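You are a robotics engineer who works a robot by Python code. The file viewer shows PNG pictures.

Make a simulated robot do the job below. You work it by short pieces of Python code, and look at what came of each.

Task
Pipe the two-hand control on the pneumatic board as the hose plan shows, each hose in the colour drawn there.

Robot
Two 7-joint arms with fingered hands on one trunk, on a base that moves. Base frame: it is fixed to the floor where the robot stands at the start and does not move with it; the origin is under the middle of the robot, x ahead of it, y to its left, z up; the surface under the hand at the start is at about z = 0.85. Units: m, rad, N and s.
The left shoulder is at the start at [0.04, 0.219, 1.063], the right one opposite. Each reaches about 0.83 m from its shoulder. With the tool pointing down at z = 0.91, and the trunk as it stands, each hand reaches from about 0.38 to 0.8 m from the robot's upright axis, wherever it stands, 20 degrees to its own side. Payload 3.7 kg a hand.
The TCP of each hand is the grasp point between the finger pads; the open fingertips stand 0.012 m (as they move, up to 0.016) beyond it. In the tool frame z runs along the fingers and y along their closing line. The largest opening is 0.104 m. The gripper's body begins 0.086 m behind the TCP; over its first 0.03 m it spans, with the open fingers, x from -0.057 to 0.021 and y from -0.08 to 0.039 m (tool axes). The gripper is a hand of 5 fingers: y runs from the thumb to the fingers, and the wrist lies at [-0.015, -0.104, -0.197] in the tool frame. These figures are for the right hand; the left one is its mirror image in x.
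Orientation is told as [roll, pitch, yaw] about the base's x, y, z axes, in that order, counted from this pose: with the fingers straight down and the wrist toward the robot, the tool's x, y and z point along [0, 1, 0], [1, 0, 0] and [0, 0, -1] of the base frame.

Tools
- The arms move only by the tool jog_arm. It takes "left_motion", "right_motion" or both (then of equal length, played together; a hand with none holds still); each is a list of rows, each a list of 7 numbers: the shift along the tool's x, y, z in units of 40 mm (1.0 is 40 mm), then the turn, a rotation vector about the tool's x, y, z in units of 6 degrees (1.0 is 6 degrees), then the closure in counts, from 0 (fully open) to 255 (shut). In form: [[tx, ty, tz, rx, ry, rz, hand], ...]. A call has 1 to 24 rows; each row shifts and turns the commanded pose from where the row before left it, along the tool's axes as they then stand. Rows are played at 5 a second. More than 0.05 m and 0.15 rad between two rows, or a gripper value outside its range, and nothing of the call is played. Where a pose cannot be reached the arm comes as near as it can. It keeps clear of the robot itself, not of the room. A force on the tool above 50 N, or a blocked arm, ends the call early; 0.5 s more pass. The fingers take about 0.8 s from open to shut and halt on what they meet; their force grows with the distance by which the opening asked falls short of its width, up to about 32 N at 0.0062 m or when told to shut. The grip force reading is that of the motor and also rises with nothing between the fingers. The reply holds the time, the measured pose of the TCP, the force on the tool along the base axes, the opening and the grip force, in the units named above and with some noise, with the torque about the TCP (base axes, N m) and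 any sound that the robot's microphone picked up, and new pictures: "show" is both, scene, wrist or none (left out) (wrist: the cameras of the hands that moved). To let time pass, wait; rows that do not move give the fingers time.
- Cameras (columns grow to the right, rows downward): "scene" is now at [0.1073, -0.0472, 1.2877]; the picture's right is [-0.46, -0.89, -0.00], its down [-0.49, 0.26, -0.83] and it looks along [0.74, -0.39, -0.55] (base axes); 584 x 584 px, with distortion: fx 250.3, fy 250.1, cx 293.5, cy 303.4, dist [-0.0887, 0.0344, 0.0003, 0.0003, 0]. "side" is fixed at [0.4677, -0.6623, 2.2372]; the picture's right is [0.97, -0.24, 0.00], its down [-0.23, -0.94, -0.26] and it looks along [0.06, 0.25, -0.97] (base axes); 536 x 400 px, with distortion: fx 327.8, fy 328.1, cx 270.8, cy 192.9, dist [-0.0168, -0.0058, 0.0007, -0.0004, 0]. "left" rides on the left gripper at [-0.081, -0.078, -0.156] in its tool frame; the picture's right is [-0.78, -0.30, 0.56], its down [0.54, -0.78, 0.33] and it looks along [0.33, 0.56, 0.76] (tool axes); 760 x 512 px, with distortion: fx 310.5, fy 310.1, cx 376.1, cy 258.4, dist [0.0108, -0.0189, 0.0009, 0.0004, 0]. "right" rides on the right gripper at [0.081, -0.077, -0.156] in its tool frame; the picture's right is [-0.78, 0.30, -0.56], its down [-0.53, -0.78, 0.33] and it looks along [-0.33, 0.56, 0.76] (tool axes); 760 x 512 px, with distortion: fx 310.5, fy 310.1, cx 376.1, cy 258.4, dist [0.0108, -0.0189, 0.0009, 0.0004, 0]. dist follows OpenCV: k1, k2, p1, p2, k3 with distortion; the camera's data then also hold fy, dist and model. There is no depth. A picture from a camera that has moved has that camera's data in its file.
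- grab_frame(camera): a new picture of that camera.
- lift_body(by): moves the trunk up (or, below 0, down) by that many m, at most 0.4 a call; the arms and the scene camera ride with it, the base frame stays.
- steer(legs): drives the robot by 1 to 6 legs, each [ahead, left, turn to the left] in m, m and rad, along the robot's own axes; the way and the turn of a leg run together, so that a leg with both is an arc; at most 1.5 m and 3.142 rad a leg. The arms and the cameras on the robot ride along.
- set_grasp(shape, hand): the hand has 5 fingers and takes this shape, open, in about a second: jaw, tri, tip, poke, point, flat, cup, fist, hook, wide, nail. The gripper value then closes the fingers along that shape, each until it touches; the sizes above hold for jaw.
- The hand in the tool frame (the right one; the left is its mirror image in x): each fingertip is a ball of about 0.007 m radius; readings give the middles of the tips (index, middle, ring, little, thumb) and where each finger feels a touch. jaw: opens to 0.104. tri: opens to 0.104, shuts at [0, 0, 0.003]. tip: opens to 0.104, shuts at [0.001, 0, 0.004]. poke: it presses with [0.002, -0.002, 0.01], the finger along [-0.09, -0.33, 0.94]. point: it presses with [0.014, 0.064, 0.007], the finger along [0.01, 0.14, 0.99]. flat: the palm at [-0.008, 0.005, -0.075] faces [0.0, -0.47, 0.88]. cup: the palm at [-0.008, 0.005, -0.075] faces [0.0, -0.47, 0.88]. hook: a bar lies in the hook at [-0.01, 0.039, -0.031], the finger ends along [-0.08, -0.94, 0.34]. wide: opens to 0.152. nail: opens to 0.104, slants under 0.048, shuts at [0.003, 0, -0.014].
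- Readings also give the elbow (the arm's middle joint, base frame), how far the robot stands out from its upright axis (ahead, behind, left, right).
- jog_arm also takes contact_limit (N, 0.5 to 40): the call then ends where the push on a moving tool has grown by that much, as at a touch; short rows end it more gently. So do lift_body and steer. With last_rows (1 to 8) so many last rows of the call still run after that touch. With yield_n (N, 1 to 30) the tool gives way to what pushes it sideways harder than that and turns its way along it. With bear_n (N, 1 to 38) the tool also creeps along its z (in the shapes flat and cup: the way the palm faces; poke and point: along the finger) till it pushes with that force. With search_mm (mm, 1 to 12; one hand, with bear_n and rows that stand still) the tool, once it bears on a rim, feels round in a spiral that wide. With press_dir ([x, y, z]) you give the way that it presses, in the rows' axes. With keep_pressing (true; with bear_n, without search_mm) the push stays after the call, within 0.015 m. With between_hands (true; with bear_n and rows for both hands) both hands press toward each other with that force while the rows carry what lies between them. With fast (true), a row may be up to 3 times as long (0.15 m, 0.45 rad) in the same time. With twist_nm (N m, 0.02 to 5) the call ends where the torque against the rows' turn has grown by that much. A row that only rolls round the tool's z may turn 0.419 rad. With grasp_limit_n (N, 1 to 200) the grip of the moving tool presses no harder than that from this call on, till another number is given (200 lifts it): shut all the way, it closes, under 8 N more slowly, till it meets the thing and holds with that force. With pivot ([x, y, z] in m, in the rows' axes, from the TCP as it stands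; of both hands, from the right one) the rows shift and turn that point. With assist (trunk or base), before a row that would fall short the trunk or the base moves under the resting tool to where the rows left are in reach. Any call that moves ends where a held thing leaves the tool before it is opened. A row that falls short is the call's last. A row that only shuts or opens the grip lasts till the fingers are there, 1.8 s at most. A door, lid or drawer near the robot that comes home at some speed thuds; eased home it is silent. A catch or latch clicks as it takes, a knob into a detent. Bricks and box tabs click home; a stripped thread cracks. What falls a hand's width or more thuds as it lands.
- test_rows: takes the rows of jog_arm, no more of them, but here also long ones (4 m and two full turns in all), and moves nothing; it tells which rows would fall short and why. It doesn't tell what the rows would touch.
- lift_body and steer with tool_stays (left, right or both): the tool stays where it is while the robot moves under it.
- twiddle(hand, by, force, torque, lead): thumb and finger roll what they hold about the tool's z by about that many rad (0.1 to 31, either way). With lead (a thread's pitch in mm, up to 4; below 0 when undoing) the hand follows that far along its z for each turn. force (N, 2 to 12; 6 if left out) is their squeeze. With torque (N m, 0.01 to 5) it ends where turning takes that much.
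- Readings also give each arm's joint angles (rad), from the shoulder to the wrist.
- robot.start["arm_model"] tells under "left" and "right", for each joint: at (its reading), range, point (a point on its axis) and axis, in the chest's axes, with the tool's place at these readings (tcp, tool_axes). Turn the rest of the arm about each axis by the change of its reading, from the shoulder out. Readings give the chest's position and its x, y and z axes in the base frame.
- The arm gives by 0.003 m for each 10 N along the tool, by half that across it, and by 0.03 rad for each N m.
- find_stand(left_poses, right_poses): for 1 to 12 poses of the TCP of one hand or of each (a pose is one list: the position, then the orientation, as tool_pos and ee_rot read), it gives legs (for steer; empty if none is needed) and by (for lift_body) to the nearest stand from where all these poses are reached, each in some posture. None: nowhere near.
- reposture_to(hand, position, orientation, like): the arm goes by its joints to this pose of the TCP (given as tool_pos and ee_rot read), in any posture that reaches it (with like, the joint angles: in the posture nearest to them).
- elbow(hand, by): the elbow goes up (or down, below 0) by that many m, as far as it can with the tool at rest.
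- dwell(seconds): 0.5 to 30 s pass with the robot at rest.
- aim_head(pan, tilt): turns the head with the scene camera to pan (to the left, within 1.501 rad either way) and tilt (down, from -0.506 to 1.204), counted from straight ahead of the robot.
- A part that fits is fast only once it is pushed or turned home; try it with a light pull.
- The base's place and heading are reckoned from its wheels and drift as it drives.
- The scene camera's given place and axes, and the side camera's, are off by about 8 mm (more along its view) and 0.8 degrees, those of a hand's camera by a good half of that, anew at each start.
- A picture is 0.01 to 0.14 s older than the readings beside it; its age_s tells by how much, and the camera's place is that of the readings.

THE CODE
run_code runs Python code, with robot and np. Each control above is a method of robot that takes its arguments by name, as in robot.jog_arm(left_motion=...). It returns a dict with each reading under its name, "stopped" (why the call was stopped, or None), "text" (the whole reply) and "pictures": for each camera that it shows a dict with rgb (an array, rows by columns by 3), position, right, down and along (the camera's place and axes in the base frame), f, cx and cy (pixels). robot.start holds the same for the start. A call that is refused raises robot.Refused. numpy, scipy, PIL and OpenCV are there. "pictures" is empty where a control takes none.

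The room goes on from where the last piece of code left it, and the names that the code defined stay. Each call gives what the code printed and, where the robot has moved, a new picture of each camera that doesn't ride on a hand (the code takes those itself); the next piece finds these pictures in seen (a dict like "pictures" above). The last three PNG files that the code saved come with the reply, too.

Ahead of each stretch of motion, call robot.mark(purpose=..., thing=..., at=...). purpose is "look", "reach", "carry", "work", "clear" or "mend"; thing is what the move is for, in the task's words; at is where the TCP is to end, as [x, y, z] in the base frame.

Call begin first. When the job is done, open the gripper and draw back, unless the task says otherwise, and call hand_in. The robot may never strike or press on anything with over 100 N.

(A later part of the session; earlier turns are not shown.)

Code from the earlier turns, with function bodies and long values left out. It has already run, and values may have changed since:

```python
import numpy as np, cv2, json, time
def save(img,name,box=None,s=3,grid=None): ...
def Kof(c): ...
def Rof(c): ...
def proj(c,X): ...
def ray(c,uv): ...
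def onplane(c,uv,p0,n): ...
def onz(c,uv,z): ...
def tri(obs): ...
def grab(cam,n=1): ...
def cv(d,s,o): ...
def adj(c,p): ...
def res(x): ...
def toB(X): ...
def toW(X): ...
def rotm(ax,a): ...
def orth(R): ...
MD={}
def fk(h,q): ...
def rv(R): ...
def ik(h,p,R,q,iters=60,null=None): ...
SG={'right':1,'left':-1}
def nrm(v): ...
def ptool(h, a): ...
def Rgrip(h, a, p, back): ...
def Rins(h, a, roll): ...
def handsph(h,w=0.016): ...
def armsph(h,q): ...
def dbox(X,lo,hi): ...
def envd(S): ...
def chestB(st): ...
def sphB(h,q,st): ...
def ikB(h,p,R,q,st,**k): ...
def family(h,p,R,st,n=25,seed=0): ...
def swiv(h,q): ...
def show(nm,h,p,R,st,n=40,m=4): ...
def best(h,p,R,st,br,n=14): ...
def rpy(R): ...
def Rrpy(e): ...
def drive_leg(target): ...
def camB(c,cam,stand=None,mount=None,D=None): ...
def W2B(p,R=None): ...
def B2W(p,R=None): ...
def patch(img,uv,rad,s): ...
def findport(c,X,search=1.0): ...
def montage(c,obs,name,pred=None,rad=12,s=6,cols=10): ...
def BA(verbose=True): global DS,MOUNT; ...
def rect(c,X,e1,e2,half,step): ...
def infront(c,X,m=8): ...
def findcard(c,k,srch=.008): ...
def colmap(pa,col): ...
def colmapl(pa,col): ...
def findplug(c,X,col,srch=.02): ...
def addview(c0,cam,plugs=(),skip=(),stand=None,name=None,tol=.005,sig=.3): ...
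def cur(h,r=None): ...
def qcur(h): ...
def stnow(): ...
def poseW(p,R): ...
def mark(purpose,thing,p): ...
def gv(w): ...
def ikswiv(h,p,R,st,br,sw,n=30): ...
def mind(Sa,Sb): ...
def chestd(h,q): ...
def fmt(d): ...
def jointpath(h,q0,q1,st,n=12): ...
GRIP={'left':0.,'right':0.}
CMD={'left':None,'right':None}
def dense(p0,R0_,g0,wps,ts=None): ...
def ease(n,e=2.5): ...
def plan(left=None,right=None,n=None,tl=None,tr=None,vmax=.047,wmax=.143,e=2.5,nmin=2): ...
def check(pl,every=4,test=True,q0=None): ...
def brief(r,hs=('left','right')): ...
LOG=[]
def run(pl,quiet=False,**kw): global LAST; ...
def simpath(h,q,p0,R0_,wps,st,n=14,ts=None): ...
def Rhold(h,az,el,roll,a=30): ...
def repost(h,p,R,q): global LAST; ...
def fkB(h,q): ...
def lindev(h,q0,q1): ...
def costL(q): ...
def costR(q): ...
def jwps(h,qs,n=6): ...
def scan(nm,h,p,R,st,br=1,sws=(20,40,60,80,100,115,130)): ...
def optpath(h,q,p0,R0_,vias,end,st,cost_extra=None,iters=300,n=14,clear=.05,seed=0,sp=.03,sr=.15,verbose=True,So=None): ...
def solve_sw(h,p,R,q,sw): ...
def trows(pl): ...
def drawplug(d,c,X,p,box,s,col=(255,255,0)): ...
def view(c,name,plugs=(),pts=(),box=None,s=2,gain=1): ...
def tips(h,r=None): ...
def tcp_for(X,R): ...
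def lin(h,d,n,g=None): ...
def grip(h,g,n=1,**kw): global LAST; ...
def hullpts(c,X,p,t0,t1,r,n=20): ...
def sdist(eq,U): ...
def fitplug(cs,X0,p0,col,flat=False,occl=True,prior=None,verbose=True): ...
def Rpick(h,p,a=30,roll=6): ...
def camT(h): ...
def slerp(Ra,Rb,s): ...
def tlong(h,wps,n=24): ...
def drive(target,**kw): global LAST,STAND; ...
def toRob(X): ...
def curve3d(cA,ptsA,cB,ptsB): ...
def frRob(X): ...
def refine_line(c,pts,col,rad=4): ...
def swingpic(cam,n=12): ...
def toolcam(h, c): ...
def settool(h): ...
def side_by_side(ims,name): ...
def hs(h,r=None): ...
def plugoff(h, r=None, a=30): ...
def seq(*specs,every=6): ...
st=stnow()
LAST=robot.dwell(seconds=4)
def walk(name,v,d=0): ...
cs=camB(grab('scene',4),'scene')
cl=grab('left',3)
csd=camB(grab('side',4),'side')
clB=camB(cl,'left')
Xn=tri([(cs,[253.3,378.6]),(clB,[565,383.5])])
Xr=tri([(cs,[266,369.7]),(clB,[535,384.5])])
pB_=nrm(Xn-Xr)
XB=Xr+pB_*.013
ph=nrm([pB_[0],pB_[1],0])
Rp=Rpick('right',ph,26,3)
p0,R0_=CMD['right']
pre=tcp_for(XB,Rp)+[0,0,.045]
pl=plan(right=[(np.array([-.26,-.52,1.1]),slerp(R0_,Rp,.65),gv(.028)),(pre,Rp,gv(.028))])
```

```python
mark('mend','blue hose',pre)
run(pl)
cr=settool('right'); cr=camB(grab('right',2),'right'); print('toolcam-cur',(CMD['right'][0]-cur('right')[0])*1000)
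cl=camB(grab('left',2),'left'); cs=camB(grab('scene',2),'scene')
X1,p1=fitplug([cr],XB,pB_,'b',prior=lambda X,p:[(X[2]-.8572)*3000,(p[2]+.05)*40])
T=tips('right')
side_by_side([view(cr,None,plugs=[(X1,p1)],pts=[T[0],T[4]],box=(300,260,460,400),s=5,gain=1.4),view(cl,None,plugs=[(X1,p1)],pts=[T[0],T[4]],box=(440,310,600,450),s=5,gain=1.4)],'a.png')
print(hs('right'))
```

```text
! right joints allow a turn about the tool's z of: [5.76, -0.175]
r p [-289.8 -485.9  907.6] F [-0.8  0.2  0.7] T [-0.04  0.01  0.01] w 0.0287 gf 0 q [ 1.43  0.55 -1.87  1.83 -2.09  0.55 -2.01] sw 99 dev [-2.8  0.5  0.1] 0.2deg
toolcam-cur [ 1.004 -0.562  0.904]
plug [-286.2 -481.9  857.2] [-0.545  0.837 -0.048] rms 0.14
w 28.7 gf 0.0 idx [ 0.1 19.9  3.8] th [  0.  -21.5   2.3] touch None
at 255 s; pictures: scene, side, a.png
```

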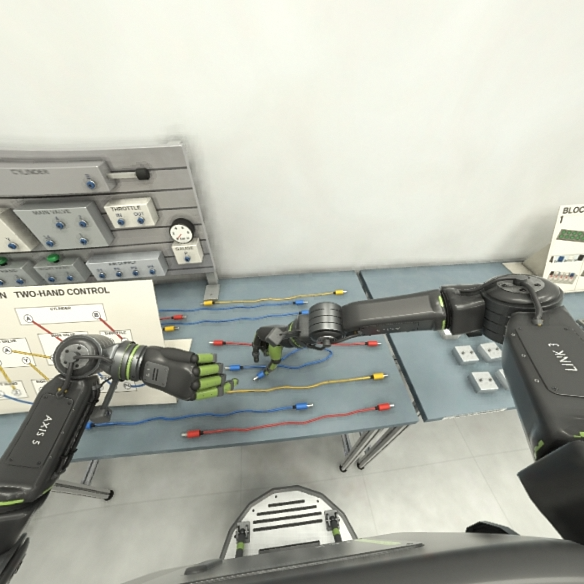

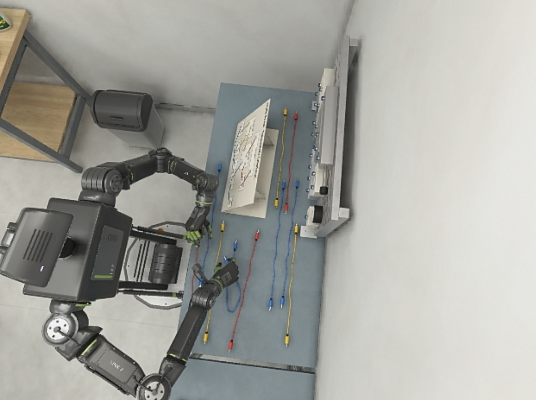

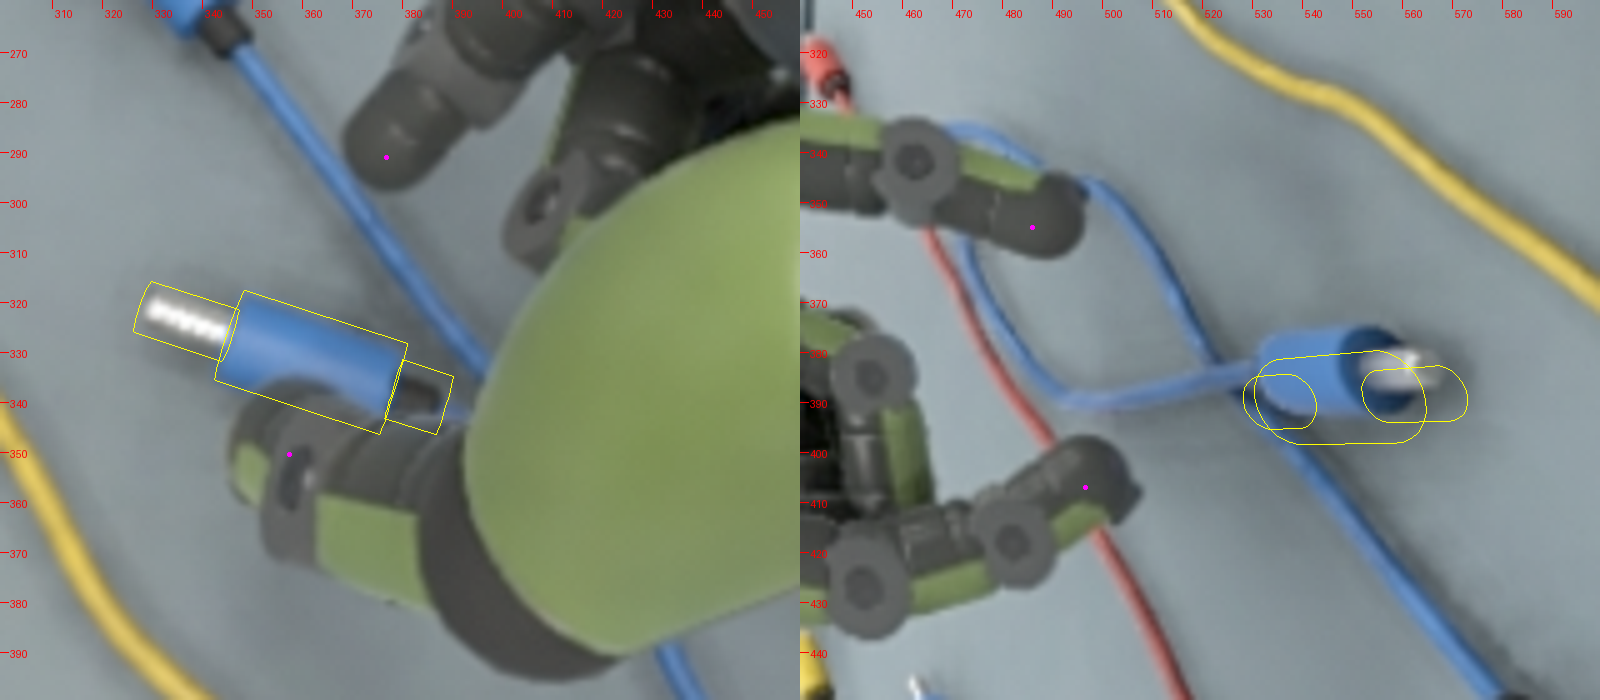

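```python
X1,p1=fitplug([cr],XB,pB_,'b',prior=lambda X,p:[(X[2]-.8595)*3000,(p[2]+.1)*40])
Rp=Rpick('right',nrm([p1[0],p1[1],0]),26,3)
tg=tcp_for(X1-p1*.002,Rp)
pl=plan(right=[(tg+[0,0,.012],Rp,gv(.023))],n=5); run(pl)
cr=settool('right'); cr=camB(grab('right',2),'right'); cl=camB(grab('left',2),'left')
X2,p2=fitplug([cr],X1,p1,'b',prior=lambda X,p:[(X[2]-.8595)*3000,(p[2]+.1)*40])
pt_,Rt_=CMD['right']; T=pt_+np.array(LAST['right_fingertips'])@Rt_.T
print('plug in tool',(Rt_.T@(X2-pt_)*1000).round(1),Rt_.T@p2,'tips',T[[0,4]].round(4))
side_by_side([view(cr,None,plugs=[(X2,p2)],pts=[T[0],T[4]],box=(300,260,460,400),s=5,gain=1.4),view(cl,None,plugs=[(X2,p2)],pts=[T[0],T[4]],box=(480,330,590,430),s=7,gain=1.4)],'a.png')
print(hs('right'))
```

```text
plug [-286.6 -482.4  859.5] [-0.544  0.834 -0.092] rms 0.14
  ! right joints allow a turn about the tool's z of: [2.967, -0.175]
r p [-283.5 -486.6  873.7] F [-0.2 -0.4 -0.2] T [-0.02  0.02 -0.03] w 0.0234 gf 0 q [ 1.37  0.52 -1.9   1.73 -2.08  0.48 -2.08] sw 100 dev [ 0.9 -1.1 -1.6] 0.5deg
plug [-287.6 -483.   859.5] [-0.516  0.852 -0.086] rms 0.12
plug in tool [-1.1 -1.6 14.8] [0.858 0.031 0.513] tips [[-0.27  -0.474  0.869]
 [-0.299 -0.496  0.872]]
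w 23.4 gf 0.0 idx [ 1.2 17.7  4.2] th [ -0.4 -18.7   2.5] touch None
at 256 s; pictures: scene, side, a.png
```

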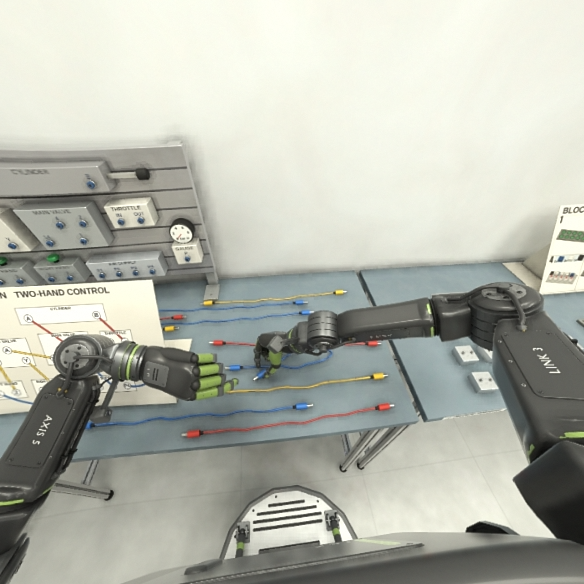

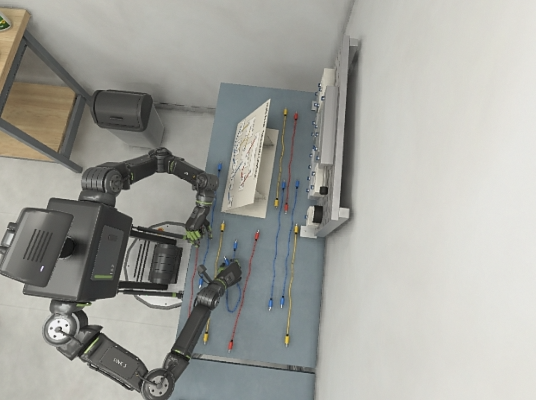

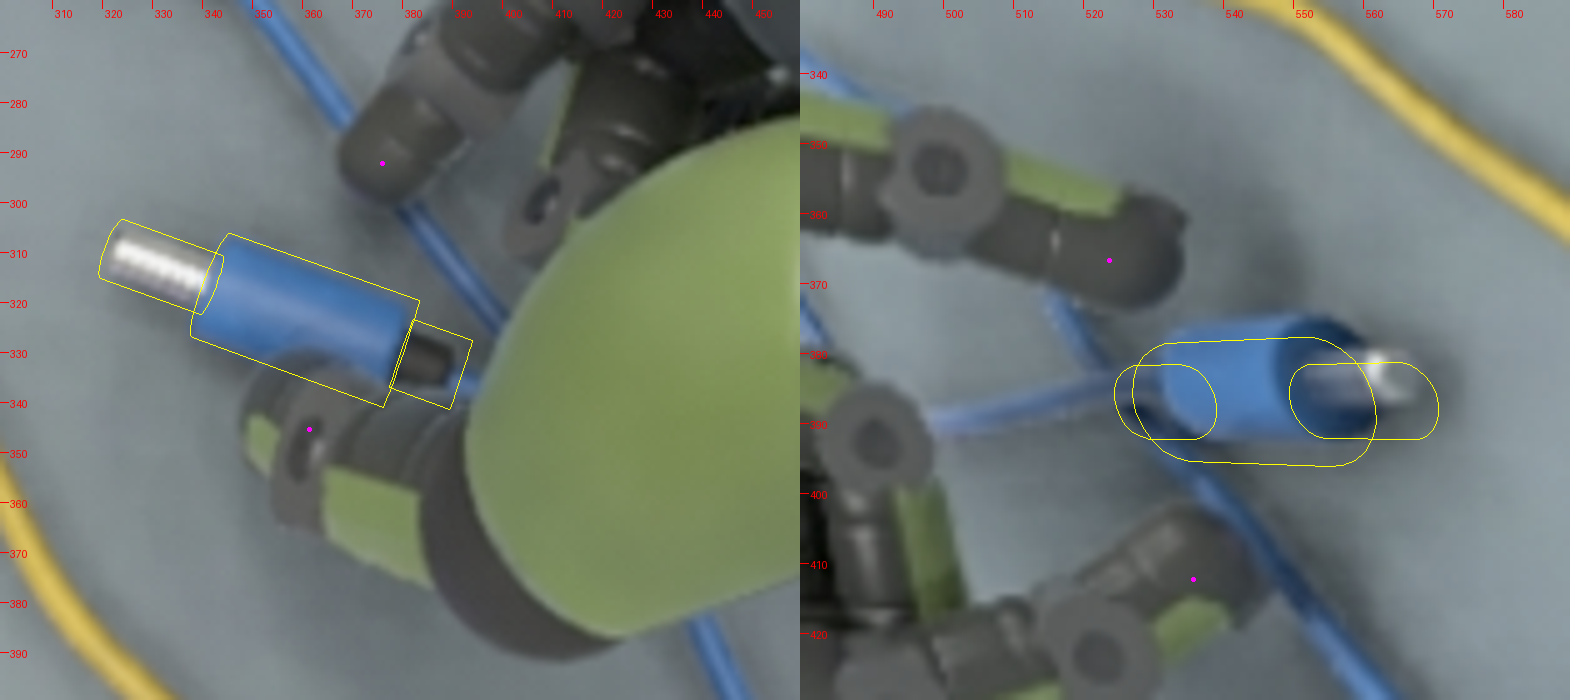

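```python
Rp=Rpick('right',nrm([p2[0],p2[1],0]),26,1)
tg=tcp_for(X2-p2*.003,Rp); tg[2]=tcp_for([0,0,.8598],Rp)[2]
mark('mend','blue hose',tg)
pl=plan(right=[(tg,Rp,gv(.023))],n=3); run(pl,contact_limit=3)
print(hs('right'))
dn=(Rp.T@[0,0,-1]).tolist()
grip('right',255,1,grasp_limit_n=5,bear_n=3,press_dir=dn)
cr=settool('right'); cr=camB(grab('right',2),'right'); cl=camB(grab('left',3),'left')
pt_,Rt_=CMD['right']; T=pt_+np.array(LAST['right_fingertips'])@Rt_.T; print(T[[0,4]].round(4),hs('right'),plugoff('right'))
side_by_side([view(cr,None,pts=[T[0],T[4]],box=(300,260,460,400),s=5,gain=1.4),view(cl,None,pts=[T[0],T[4]],box=(480,330,590,430),s=7,gain=1.4)],'a.png')
```

```text
! right joints allow a turn about the tool's z of: [3.142, -0.175]
r p [-284.7 -486.3  864.2] F [-0.2  0.2  0.2] T [ 0.04 -0.01  0.  ] w 0.0241 gf 0 q [ 1.3   0.53 -1.86  1.74 -2.22  0.48 -2.  ] sw 97 dev [0.4 0.7 0.8] 0.5deg
w 24.1 gf 0.1 idx [ 1.2 17.7  4.2] th [ -0.4 -18.7   2.5] touch None
  ! right joints allow a turn about the tool's z of: [3.142, -0.175]
r p [-283.6 -487.   863.1] F [-0.7 -0.5  4. ] T [-0.04 -0.01  0.02] w 0.0080 gf 5 q [ 1.3   0.53 -1.86  1.74 -2.22  0.48 -2.  ] sw 97 dev [ 1.5  0.1 -0.3] 0.5deg
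   tips [0.002, 0.0106, 0.0038] [-0.0009, -0.0121, 0.0028] touch [[0.0018, 0.0064, 0.0048], None, None, None, [-0.0006, -0.0086, 0.0057]]
[[-0.276 -0.477  0.86 ]
 [-0.294 -0.491  0.86 ]] w 8.0 gf 5.0 idx [ 2.  10.6  3.8] th [ -0.9 -12.1   2.8] touch [[1.8, 6.4, 4.8], None, None, None, [-0.6, -8.6, 5.7]] 0.0037669800846331825
at 259 s; pictures: scene, side, a.png
```

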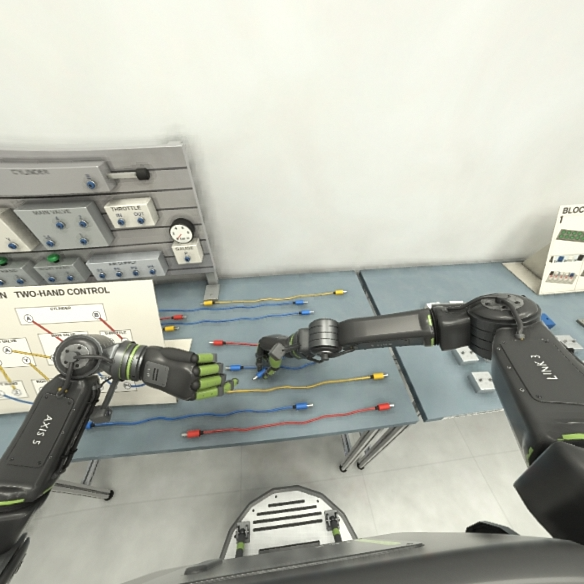

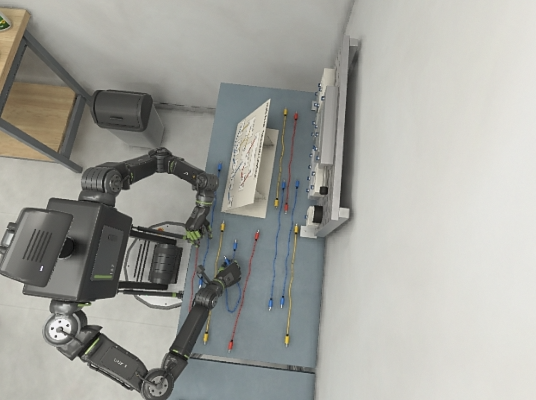

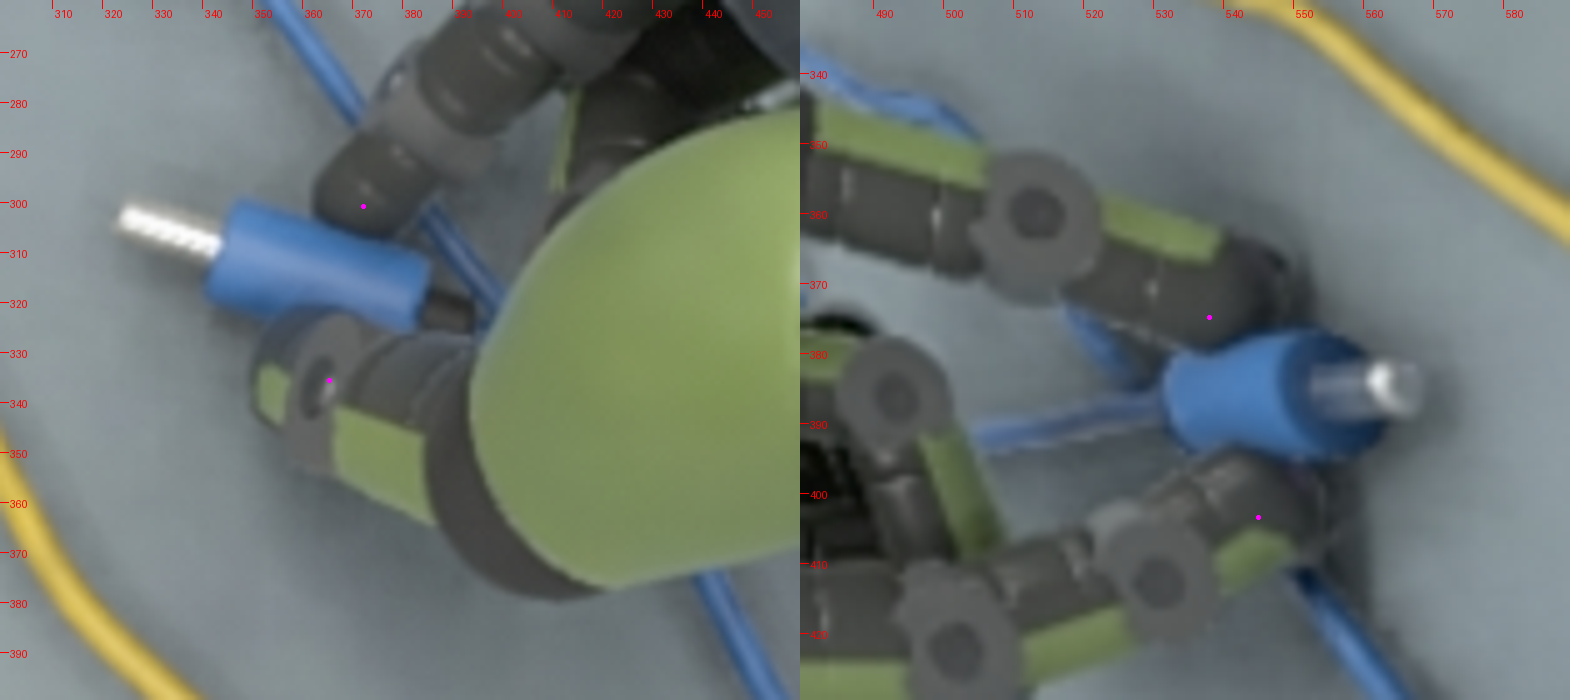

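```python
def camtool(h,c):
    cB=camB(c,h); p,R=toolcam(h,c); o=dict(cB); o['position']=R.T@(cB['position']-p); o['right'],o['down'],o['along']=(R.T@Rof(cB)).T; return o
INH={}
def inhand(h,col,c=None,X0=None,p0=None):
    c=c or grab(h,2); ct=camtool(h,c); f=np.array(LAST[h+'_fingertips']); ym=(f[0,1]+f[4,1])/2
    X0=np.array([0,ym,.004]) if X0 is None else X0; p0=ptool(h,30) if p0 is None else p0
    X,p=fitplug([ct],X0,p0,col,prior=lambda X,p:[(X[1]-ym)*3000,p[1]*15],verbose=False)
    m=(f[0]+f[4])/2; dn=nrm(np.cross(p,[0,1,0]))*SG[h]; INH[h]=(X,p)
    print('  inhand',h[0],(X*1000).round(1),'a %.0f yaw %.0f'%(np.degrees(np.arctan2(p[2],p[0]*SG[h])),np.degrees(np.arcsin(p[1]))),'ahead %.1f out %.1f'%((X-m)@p*1000,(X-m)@dn*1000),hs(h))
    return view(ct,None,plugs=[(X,p)],pts=[f[0],f[4]],box=(310,270,410,350) if h=='right' else (345,270,445,350),s=5,gain=1.4)
IM=[inhand('right','b')]
mark('carry','blue hose',CMD['right'][0]+[0,0,.04])
run(lin('right',[0,0,.04],5))
IM.append(inhand('right','b')); cl=camB(grab('left',3),'left')
side_by_side(IM+[view(cl,None,box=(450,340,550,420),s=5,gain=1.4)],'a.png')
```

```text
inhand r [ 3.7 -0.6  4.1] a 30 yaw -0 ahead 3.1 out -0.9 w 8.0 gf 5.0 idx [ 2.  10.6  3.8] th [ -0.9 -12.1   2.8] touch [[1.8, 6.4, 4.8], None, None, None, [-0.6, -8.6, 5.7]]
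  ! right joints allow a turn about the tool's z of: [5.76, -0.175]
r p [-283.6 -487.3  901.9] F [-0.4  0.5 -0.9] T [-0.02 -0.01 -0.02] w 0.0079 gf 5 q [ 1.39  0.56 -1.85  1.82 -2.14  0.54 -2.01] sw 97 dev [-0.1 -1.9 -1.2] 0.2deg
  inhand r [ 3.8 -0.7  4.7] a 23 yaw -3 ahead 3.6 out 0.0 w 7.9 gf 4.8 idx [ 2.  10.6  3.8] th [ -0.9 -12.1   2.8] touch [[1.4, 6.3, 5.1], None, None, None, [-1.5, -7.1, 4.8]]
at 261 s; pictures: scene, side, a.png
```

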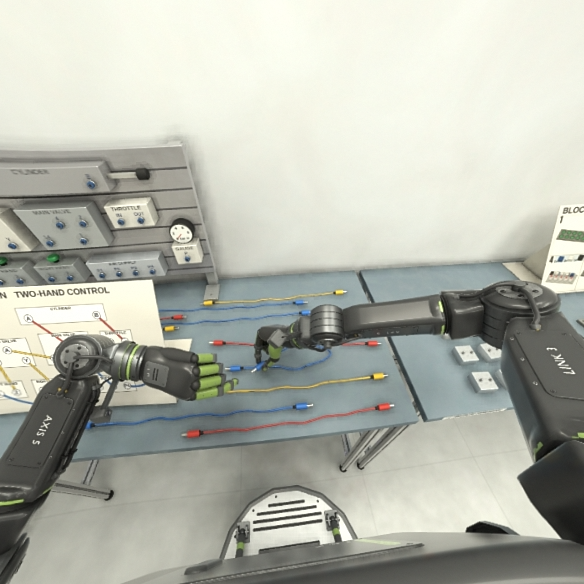

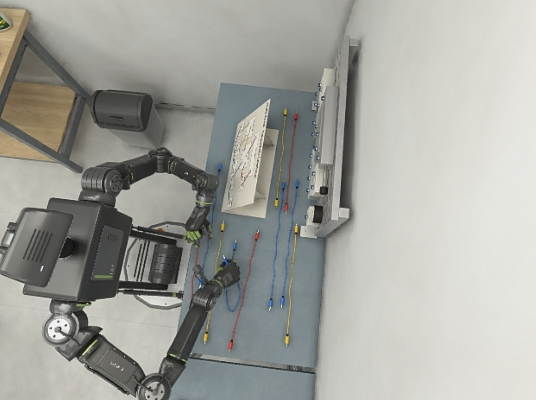

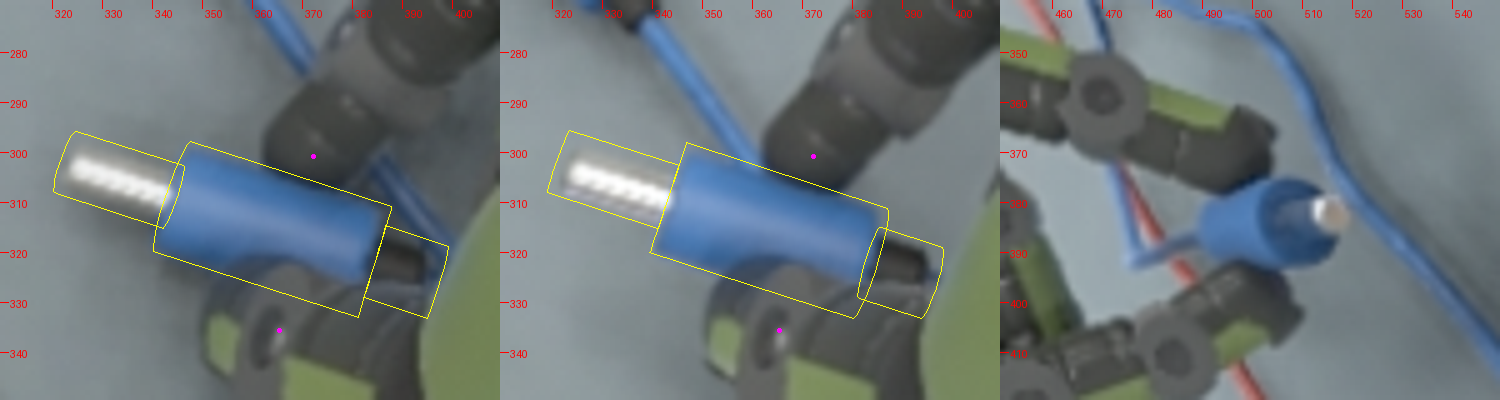

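```python
pa=np.array([-.275,-.51,1.08]); Ra=Rhold('right',95,20,0)
pb=np.array([-.265,-.52,1.24]); Rb_=Rhold('right',72,42,0)
pc=np.array([-.26,-.52,1.34]); Rc_=Rhold('right',65,52,0)
pd=np.array([-.26,-.52,1.43]); Rd_=Rhold('right',62,55,0)
pls=seq(dict(right=[(pa,Ra)],n=10),dict(right=[(pb,Rb_)],n=10),dict(right=[(pc,Rc_)],n=8),dict(right=[(pd,Rd_)],n=8),every=5)
mark('carry','blue hose',pd)
IM=[]
for pl in pls[:2]:
    if not run(pl): break
    IM.append(inhand('right','b'))
side_by_side(IM,'a.png')
```

```text
rows 10
   5 r [-0.28 -0.5   0.99] [ 1.38  0.74 -1.66  2.01 -2.22  0.6  -1.69] sw 91
   10 r [-0.28 -0.51  1.08] [ 1.37  0.85 -1.46  2.17 -2.3   0.71 -1.33] sw 85
right card 0.187 gus 0.236 board 0.289 table 0.047 wall 0.324 other 0.072 chest 0.161 -err -0.000 lim 0.340
['every row is in reach']
rows 10
   5 r [-0.27 -0.52  1.16] [ 1.36  0.87 -1.29  2.3  -2.45  0.87 -0.98] sw 80
   10 r [-0.26 -0.52  1.24] [ 1.4   0.81 -1.14  2.37 -2.54  1.1  -0.68] sw 76
right card 0.220 gus 0.291 board 0.308 table 0.216 wall 0.343 other 0.100 chest 0.131 -err -0.000 lim 0.148
rows 8
   5 r [-0.26 -0.52  1.31] [ 1.5   0.74 -1.06  2.34 -2.53  1.23 -0.57] sw 74
   8 r [-0.26 -0.52  1.34] [ 1.55  0.69 -1.03  2.32 -2.53  1.29 -0.53] sw 74
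right card 0.268 gus 0.384 board 0.312 table 0.290 wall 0.347 other 0.193 chest 0.124 -err -0.000 lim 0.148
rows 8
   5 r [-0.26 -0.52  1.4 ] [ 1.68  0.63 -0.97  2.22 -2.42  1.36 -0.54] sw 74
   8 r [-0.26 -0.52  1.43] [ 1.75  0.6  -0.95  2.17 -2.39  1.39 -0.55] sw 74
right card 0.324 gus 0.458 board 0.317 table 0.326 wall 0.347 other 0.266 chest 0.110 -err -0.000 lim 0.200
  ! right joints allow a turn about the tool's z of: [6.283, -2.793]
r p [-273.4 -511.1 1078.4] F [ 0.1 -0.2 -0.4] T [ 0.02 -0.02  0.03] w 0.0079 gf 5 q [ 1.35  0.84 -1.45  2.17 -2.31  0.72 -1.33] sw 84 dev [ 1.6 -1.1 -1.6] 0.3deg
  inhand r [ 3.5 -0.6  5.6] a 23 yaw -3 ahead 3.6 out 0.9 w 7.9 gf 5.1 idx [ 2.  10.6  3.8] th [ -0.9 -12.1   2.8] touch [[1.4, 6.1, 4.8], None, None, None, [-1.0, -6.9, 5.2]]
  ! right joints allow a turn about the tool's z of: [6.283, -2.967]
r p [-266.4 -519.9 1236.3] F [-0.4  0.1 -0.7] T [-0.    0.01  0.  ] w 0.0082 gf 5 q [ 1.4   0.8  -1.14  2.37 -2.55  1.12 -0.68] sw 76 dev [-1.4  0.1 -3.7] 0.3deg
  inhand r [3.6 0.2 3.9] a 33 yaw -6 ahead 2.6 out -1.3 w 8.2 gf 4.8 idx [ 0.9 10.8  3.7] th [  0.4 -10.5   3.3] touch [[-0.7, 5.8, 5.5], None, None, None, [0.0, -6.0, 4.4]]
at 266 s; pictures: scene, side, a.png
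```

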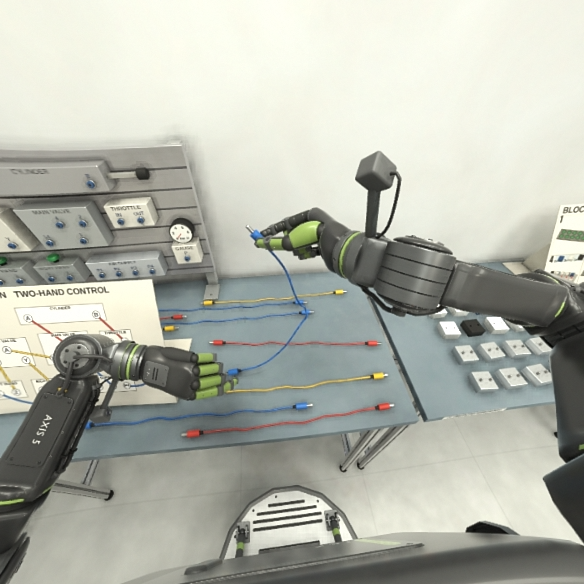

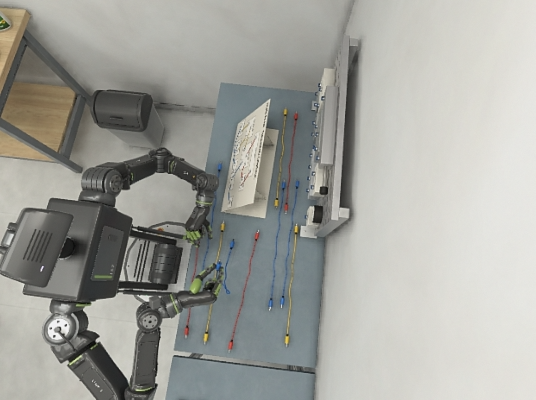

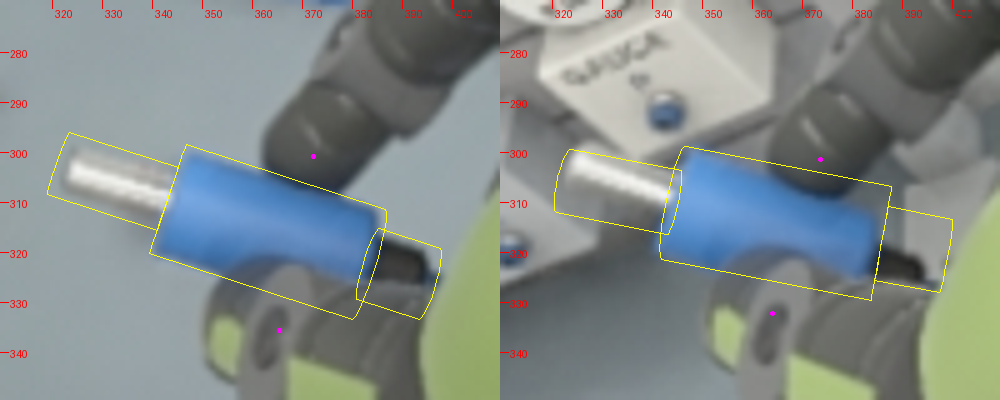

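```python
def crop(h,c=None,s=6): 
    c=c or grab(h,2); return view(c,None,box=(310,275,410,345) if h=='right' else (345,275,445,345),s=s,gain=1.4)
IM=[crop('right')]
ok=run(pls[2]); print(hs('right')); IM.append(crop('right'))
LAST=robot.dwell(seconds=2); print(hs('right'),LAST['right_mean force']); IM.append(crop('right'))
side_by_side(IM,'a.png')
```

```text
! right joints allow a turn about the tool's z of: [6.283, -0.349]
r p [-260.5 -521.7 1336.7] F [ 0.1 -0.6  0.9] T [0.02 0.02 0.01] w 0.0092 gf 5 q [ 1.53  0.68 -1.01  2.32 -2.53  1.3  -0.54] sw 73 dev [-0.5 -1.7 -3.3] 0.1deg
w 9.2 gf 5.3 idx [ 1.6 10.8  4.5] th [  1.  -12.2   3.1] touch [[0.8, 6.3, 5.4], None, None, None, [0.5, -5.8, 5.5]]
w 6.7 gf 5.3 idx [0.6 9.9 3.5] th [  1.  -12.2   3.1] touch [[-0.2, 6.3, 5.2], None, None, None, [-1.4, -6.1, 5.8]] [0.2, -0.01, -0.19]
at 272 s; pictures: scene, side, a.png
```

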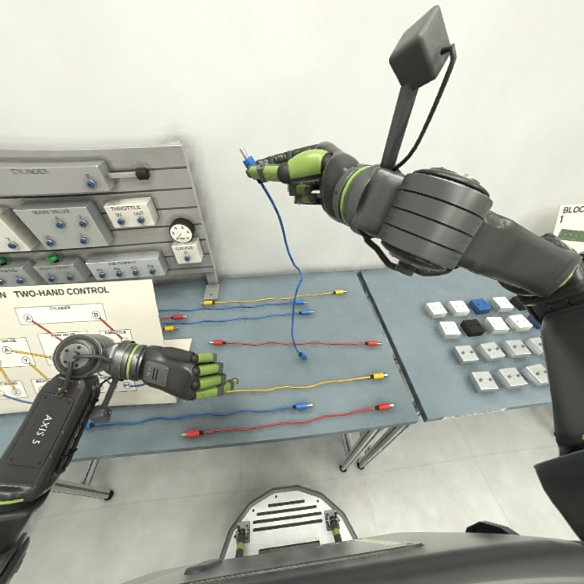

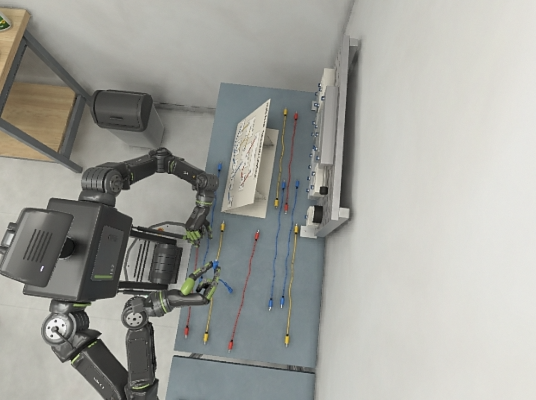

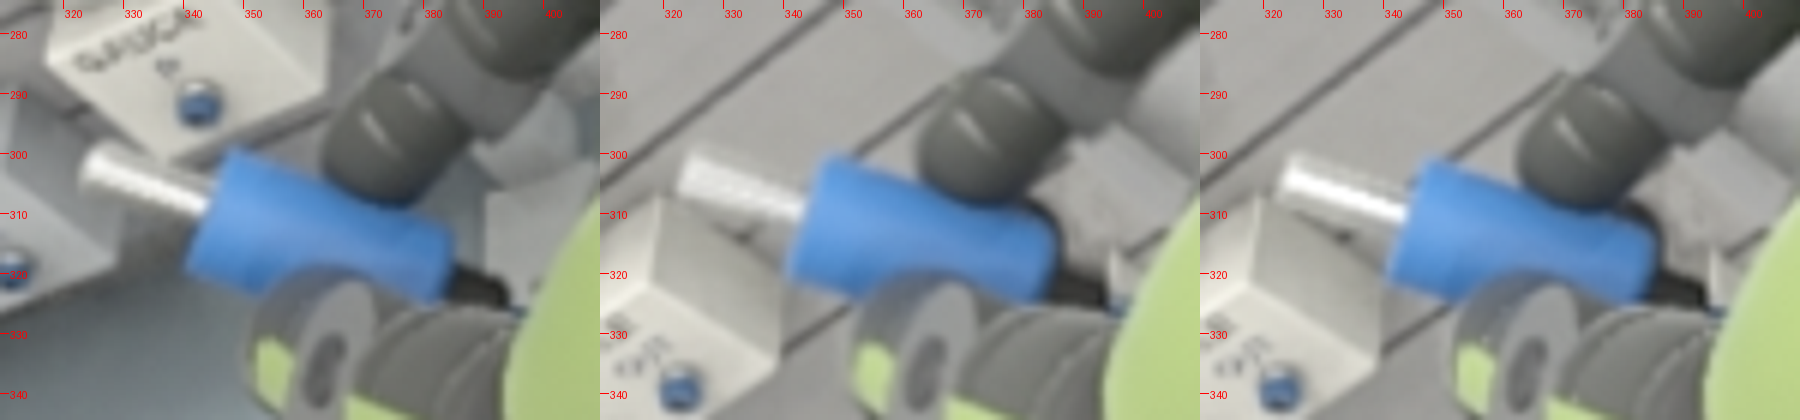

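```python
Re=Rpick('right',nrm([1,1.1,0]),27,1); pe=tcp_for([-.15,-.66,.868],Re)
pl=plan(right=[(np.array([-.255,-.44,1.18]),Rhold('right',65,33,0)),(np.array([-.18,-.50,1.02]),Rhold('right',55,14,0)),(np.array([-.15,-.64,.92]),Rhold('right',48,2,0)),(pe,Re)],n=20)
Q=check(pl,4,test=False)
```

```text
rows 20
   4 r [-0.26 -0.46  1.25] [ 1.49  0.49 -1.21  2.27 -2.67  1.41 -0.54] sw 77
   8 r [-0.24 -0.45  1.13] [ 1.4   0.41 -1.41  2.17 -2.74  1.46 -0.6 ] sw 80
   12 r [-0.18 -0.5   1.02] [ 1.32  0.44 -1.55  1.94 -2.76  1.4  -0.68] sw 83
   16 r [-0.15 -0.61  0.95] [ 1.27  0.63 -1.62  1.86 -2.75  1.29 -0.75] sw 87
   20 r [-0.15 -0.66  0.87] [ 1.2   0.66 -1.69  1.71 -2.72  1.18 -0.84] sw 91
right card 0.157 gus 0.242 board 0.238 table 0.010 wall 0.237 other 0.089 chest 0.121 -err -0.000 lim 0.098
at 272 s; pictures: none, as the robot has not moved
```

```python
Re=Rpick('right',nrm([1,1.6,0]),27,1); pe=tcp_for([-.15,-.66,.868],Re)
pl=plan(right=[(np.array([-.255,-.44,1.18]),Rhold('right',70,33,0)),(np.array([-.18,-.50,1.02]),Rhold('right',64,14,0)),(np.array([-.15,-.64,.92]),Rhold('right',59,2,0)),(pe,Re)],n=20)
mark('mend','blue hose',pe)
run(pl); print(hs('right'))
cr=camB(grab('right',2),'right'); cs=camB(grab('scene',2),'scene')
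side_by_side([view(cs,None,box=(200,280,400,420),s=5),view(cr,None,box=(280,250,480,390),s=5,gain=1.4)],'a.png')
```

```text
! right joints allow a turn about the tool's z of: [5.236, -2.618]
r p [-152.9 -660.6  871.3] F [-1.5  1.2  6.8] T [0.03 0.04 0.03] w 0.0054 gf 5 q [ 1.2   0.72 -1.68  1.71 -2.71  1.   -1.  ] sw 92 dev [-2.   1.  -0.3] 0.2deg
w 5.4 gf 4.6 idx [2.2 5.2 3. ] th [ 0.4 -9.9  3.8] touch [[-2.1, 2.1, 6.7], None, None, None, [-2.1, -6.4, 6.1]]
at 276 s; pictures: scene, side, a.png
```

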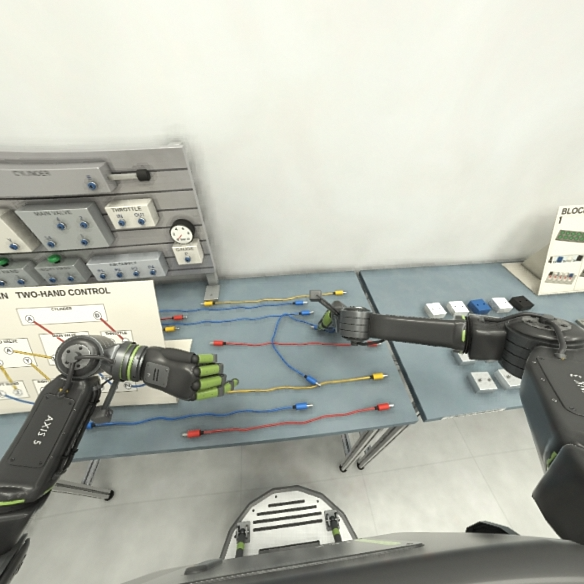

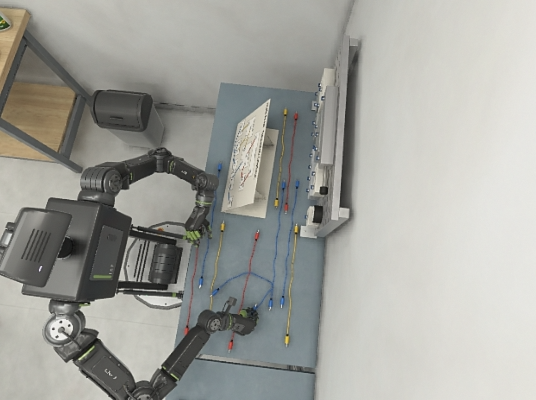

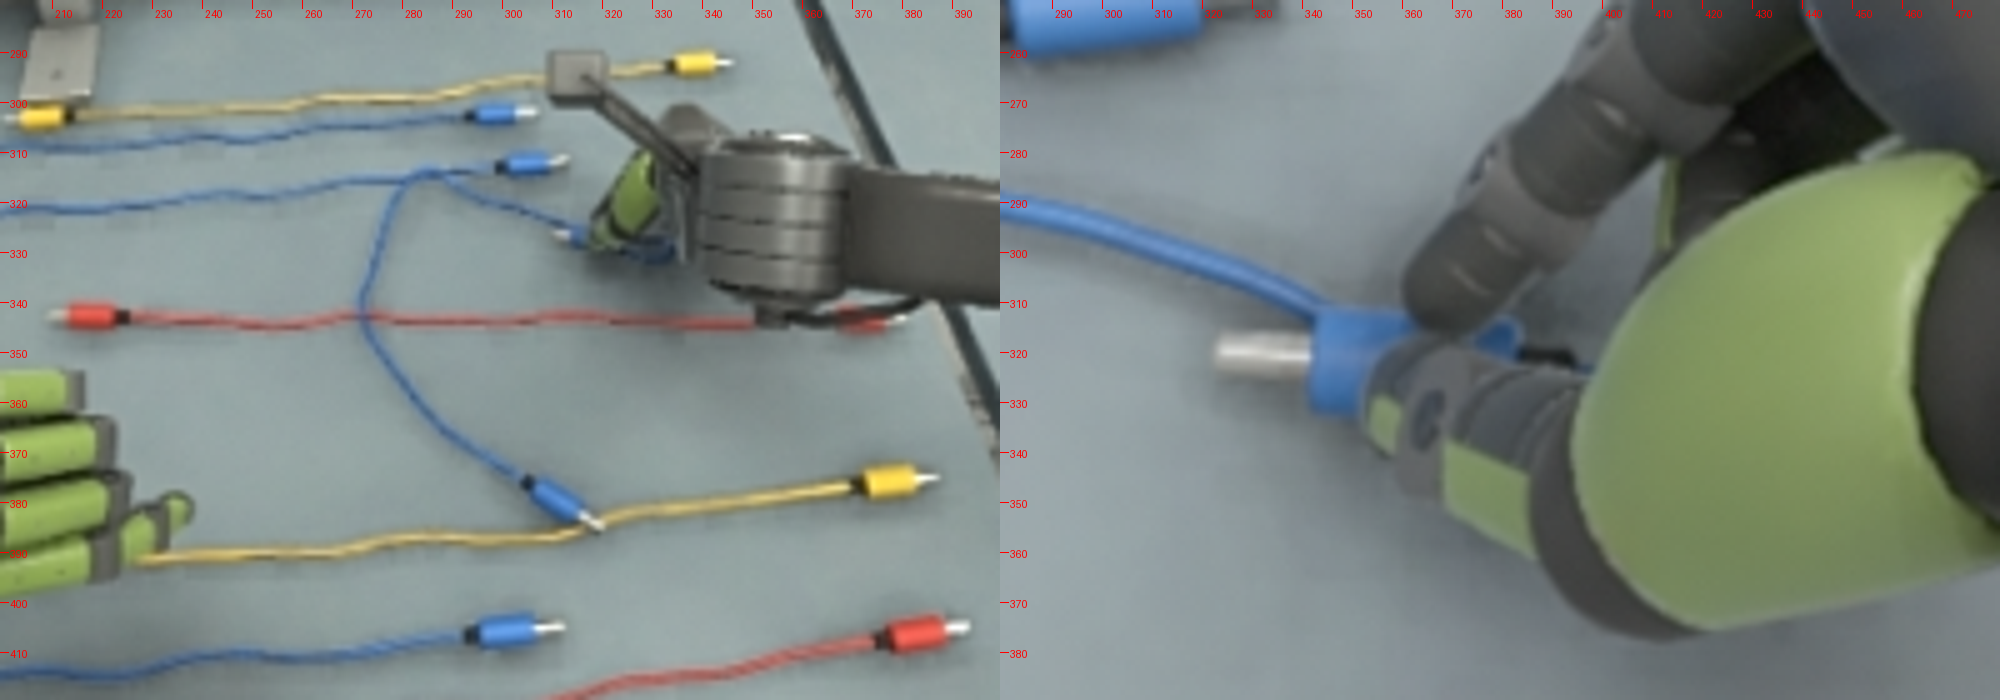

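```python
settool('right'); p0,R0_=CMD['right']
pl=plan(right=[(p0+[0,0,.001],R0_,gv(.026)),(p0+[0,0,.055],R0_,gv(.04))],tr=[.3,1],n=6); run(pl)
LAST=robot.set_grasp(shape='nail',hand='right'); GRIP['right']=0; print(np.array(LAST['right_fingertips'])*1000)
grip('right',gv(.024),1); print(np.array(LAST['right_fingertips'])*1000)
cr=camB(grab('right',2),'right'); cl=camB(grab('left',3),'left'); cs=camB(grab('scene',2),'scene')
T=tips('right'); u=proj(cl,T[0])[0]
side_by_side([view(cr,None,pts=T,box=(280,230,480,390),s=4,gain=1.4),view(cl,None,pts=T,box=(u[0]-70,u[1]-60,u[0]+30,u[1]+20),s=8,gain=1.6).resize((800,640))],'a.png')
view(cs,'b.png',box=(230,260,380,400),s=6)
```

```text
! right joints allow a turn about the tool's z of: [5.061, -2.618]
r p [-154.7 -663.4  924.4] F [-0.1  0.4  0.9] T [-0.02  0.02  0.01] w 0.0403 gf 0 q [ 1.29  0.76 -1.64  1.81 -2.6   1.09 -1.07] sw 91 dev [-1.9 -2.5 -3. ] 0.2deg
[[  0.   57.7   1.8]
 [ -9.6  -4.2 -46.9]
 [-25.2  -6.7 -56.1]
 [-37.   -8.2 -62.2]
 [  0.  -58.4   1.6]]
  ! right joints allow a turn about the tool's z of: [5.061, -2.618]
r p [-154.6 -663.2  924.2] F [-0.8  0.3  0.6] T [ 0.05  0.03 -0.02] w 0.0240 gf 0 q [ 1.29  0.76 -1.64  1.81 -2.6   1.09 -1.07] sw 91 dev [-1.7 -2.3 -3.2] 0.2deg
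   tips [0.0014, 0.0183, -0.0137] [0.0018, -0.0204, -0.0157] touch None
[[  1.4  18.3 -13.7]
 [ -9.6  -4.2 -46.9]
 [-25.2  -6.7 -56.1]
 [-36.9  -7.  -62.5]
 [  1.8 -20.4 -15.7]]
at 283 s; pictures: scene, side, a.png, b.png
```

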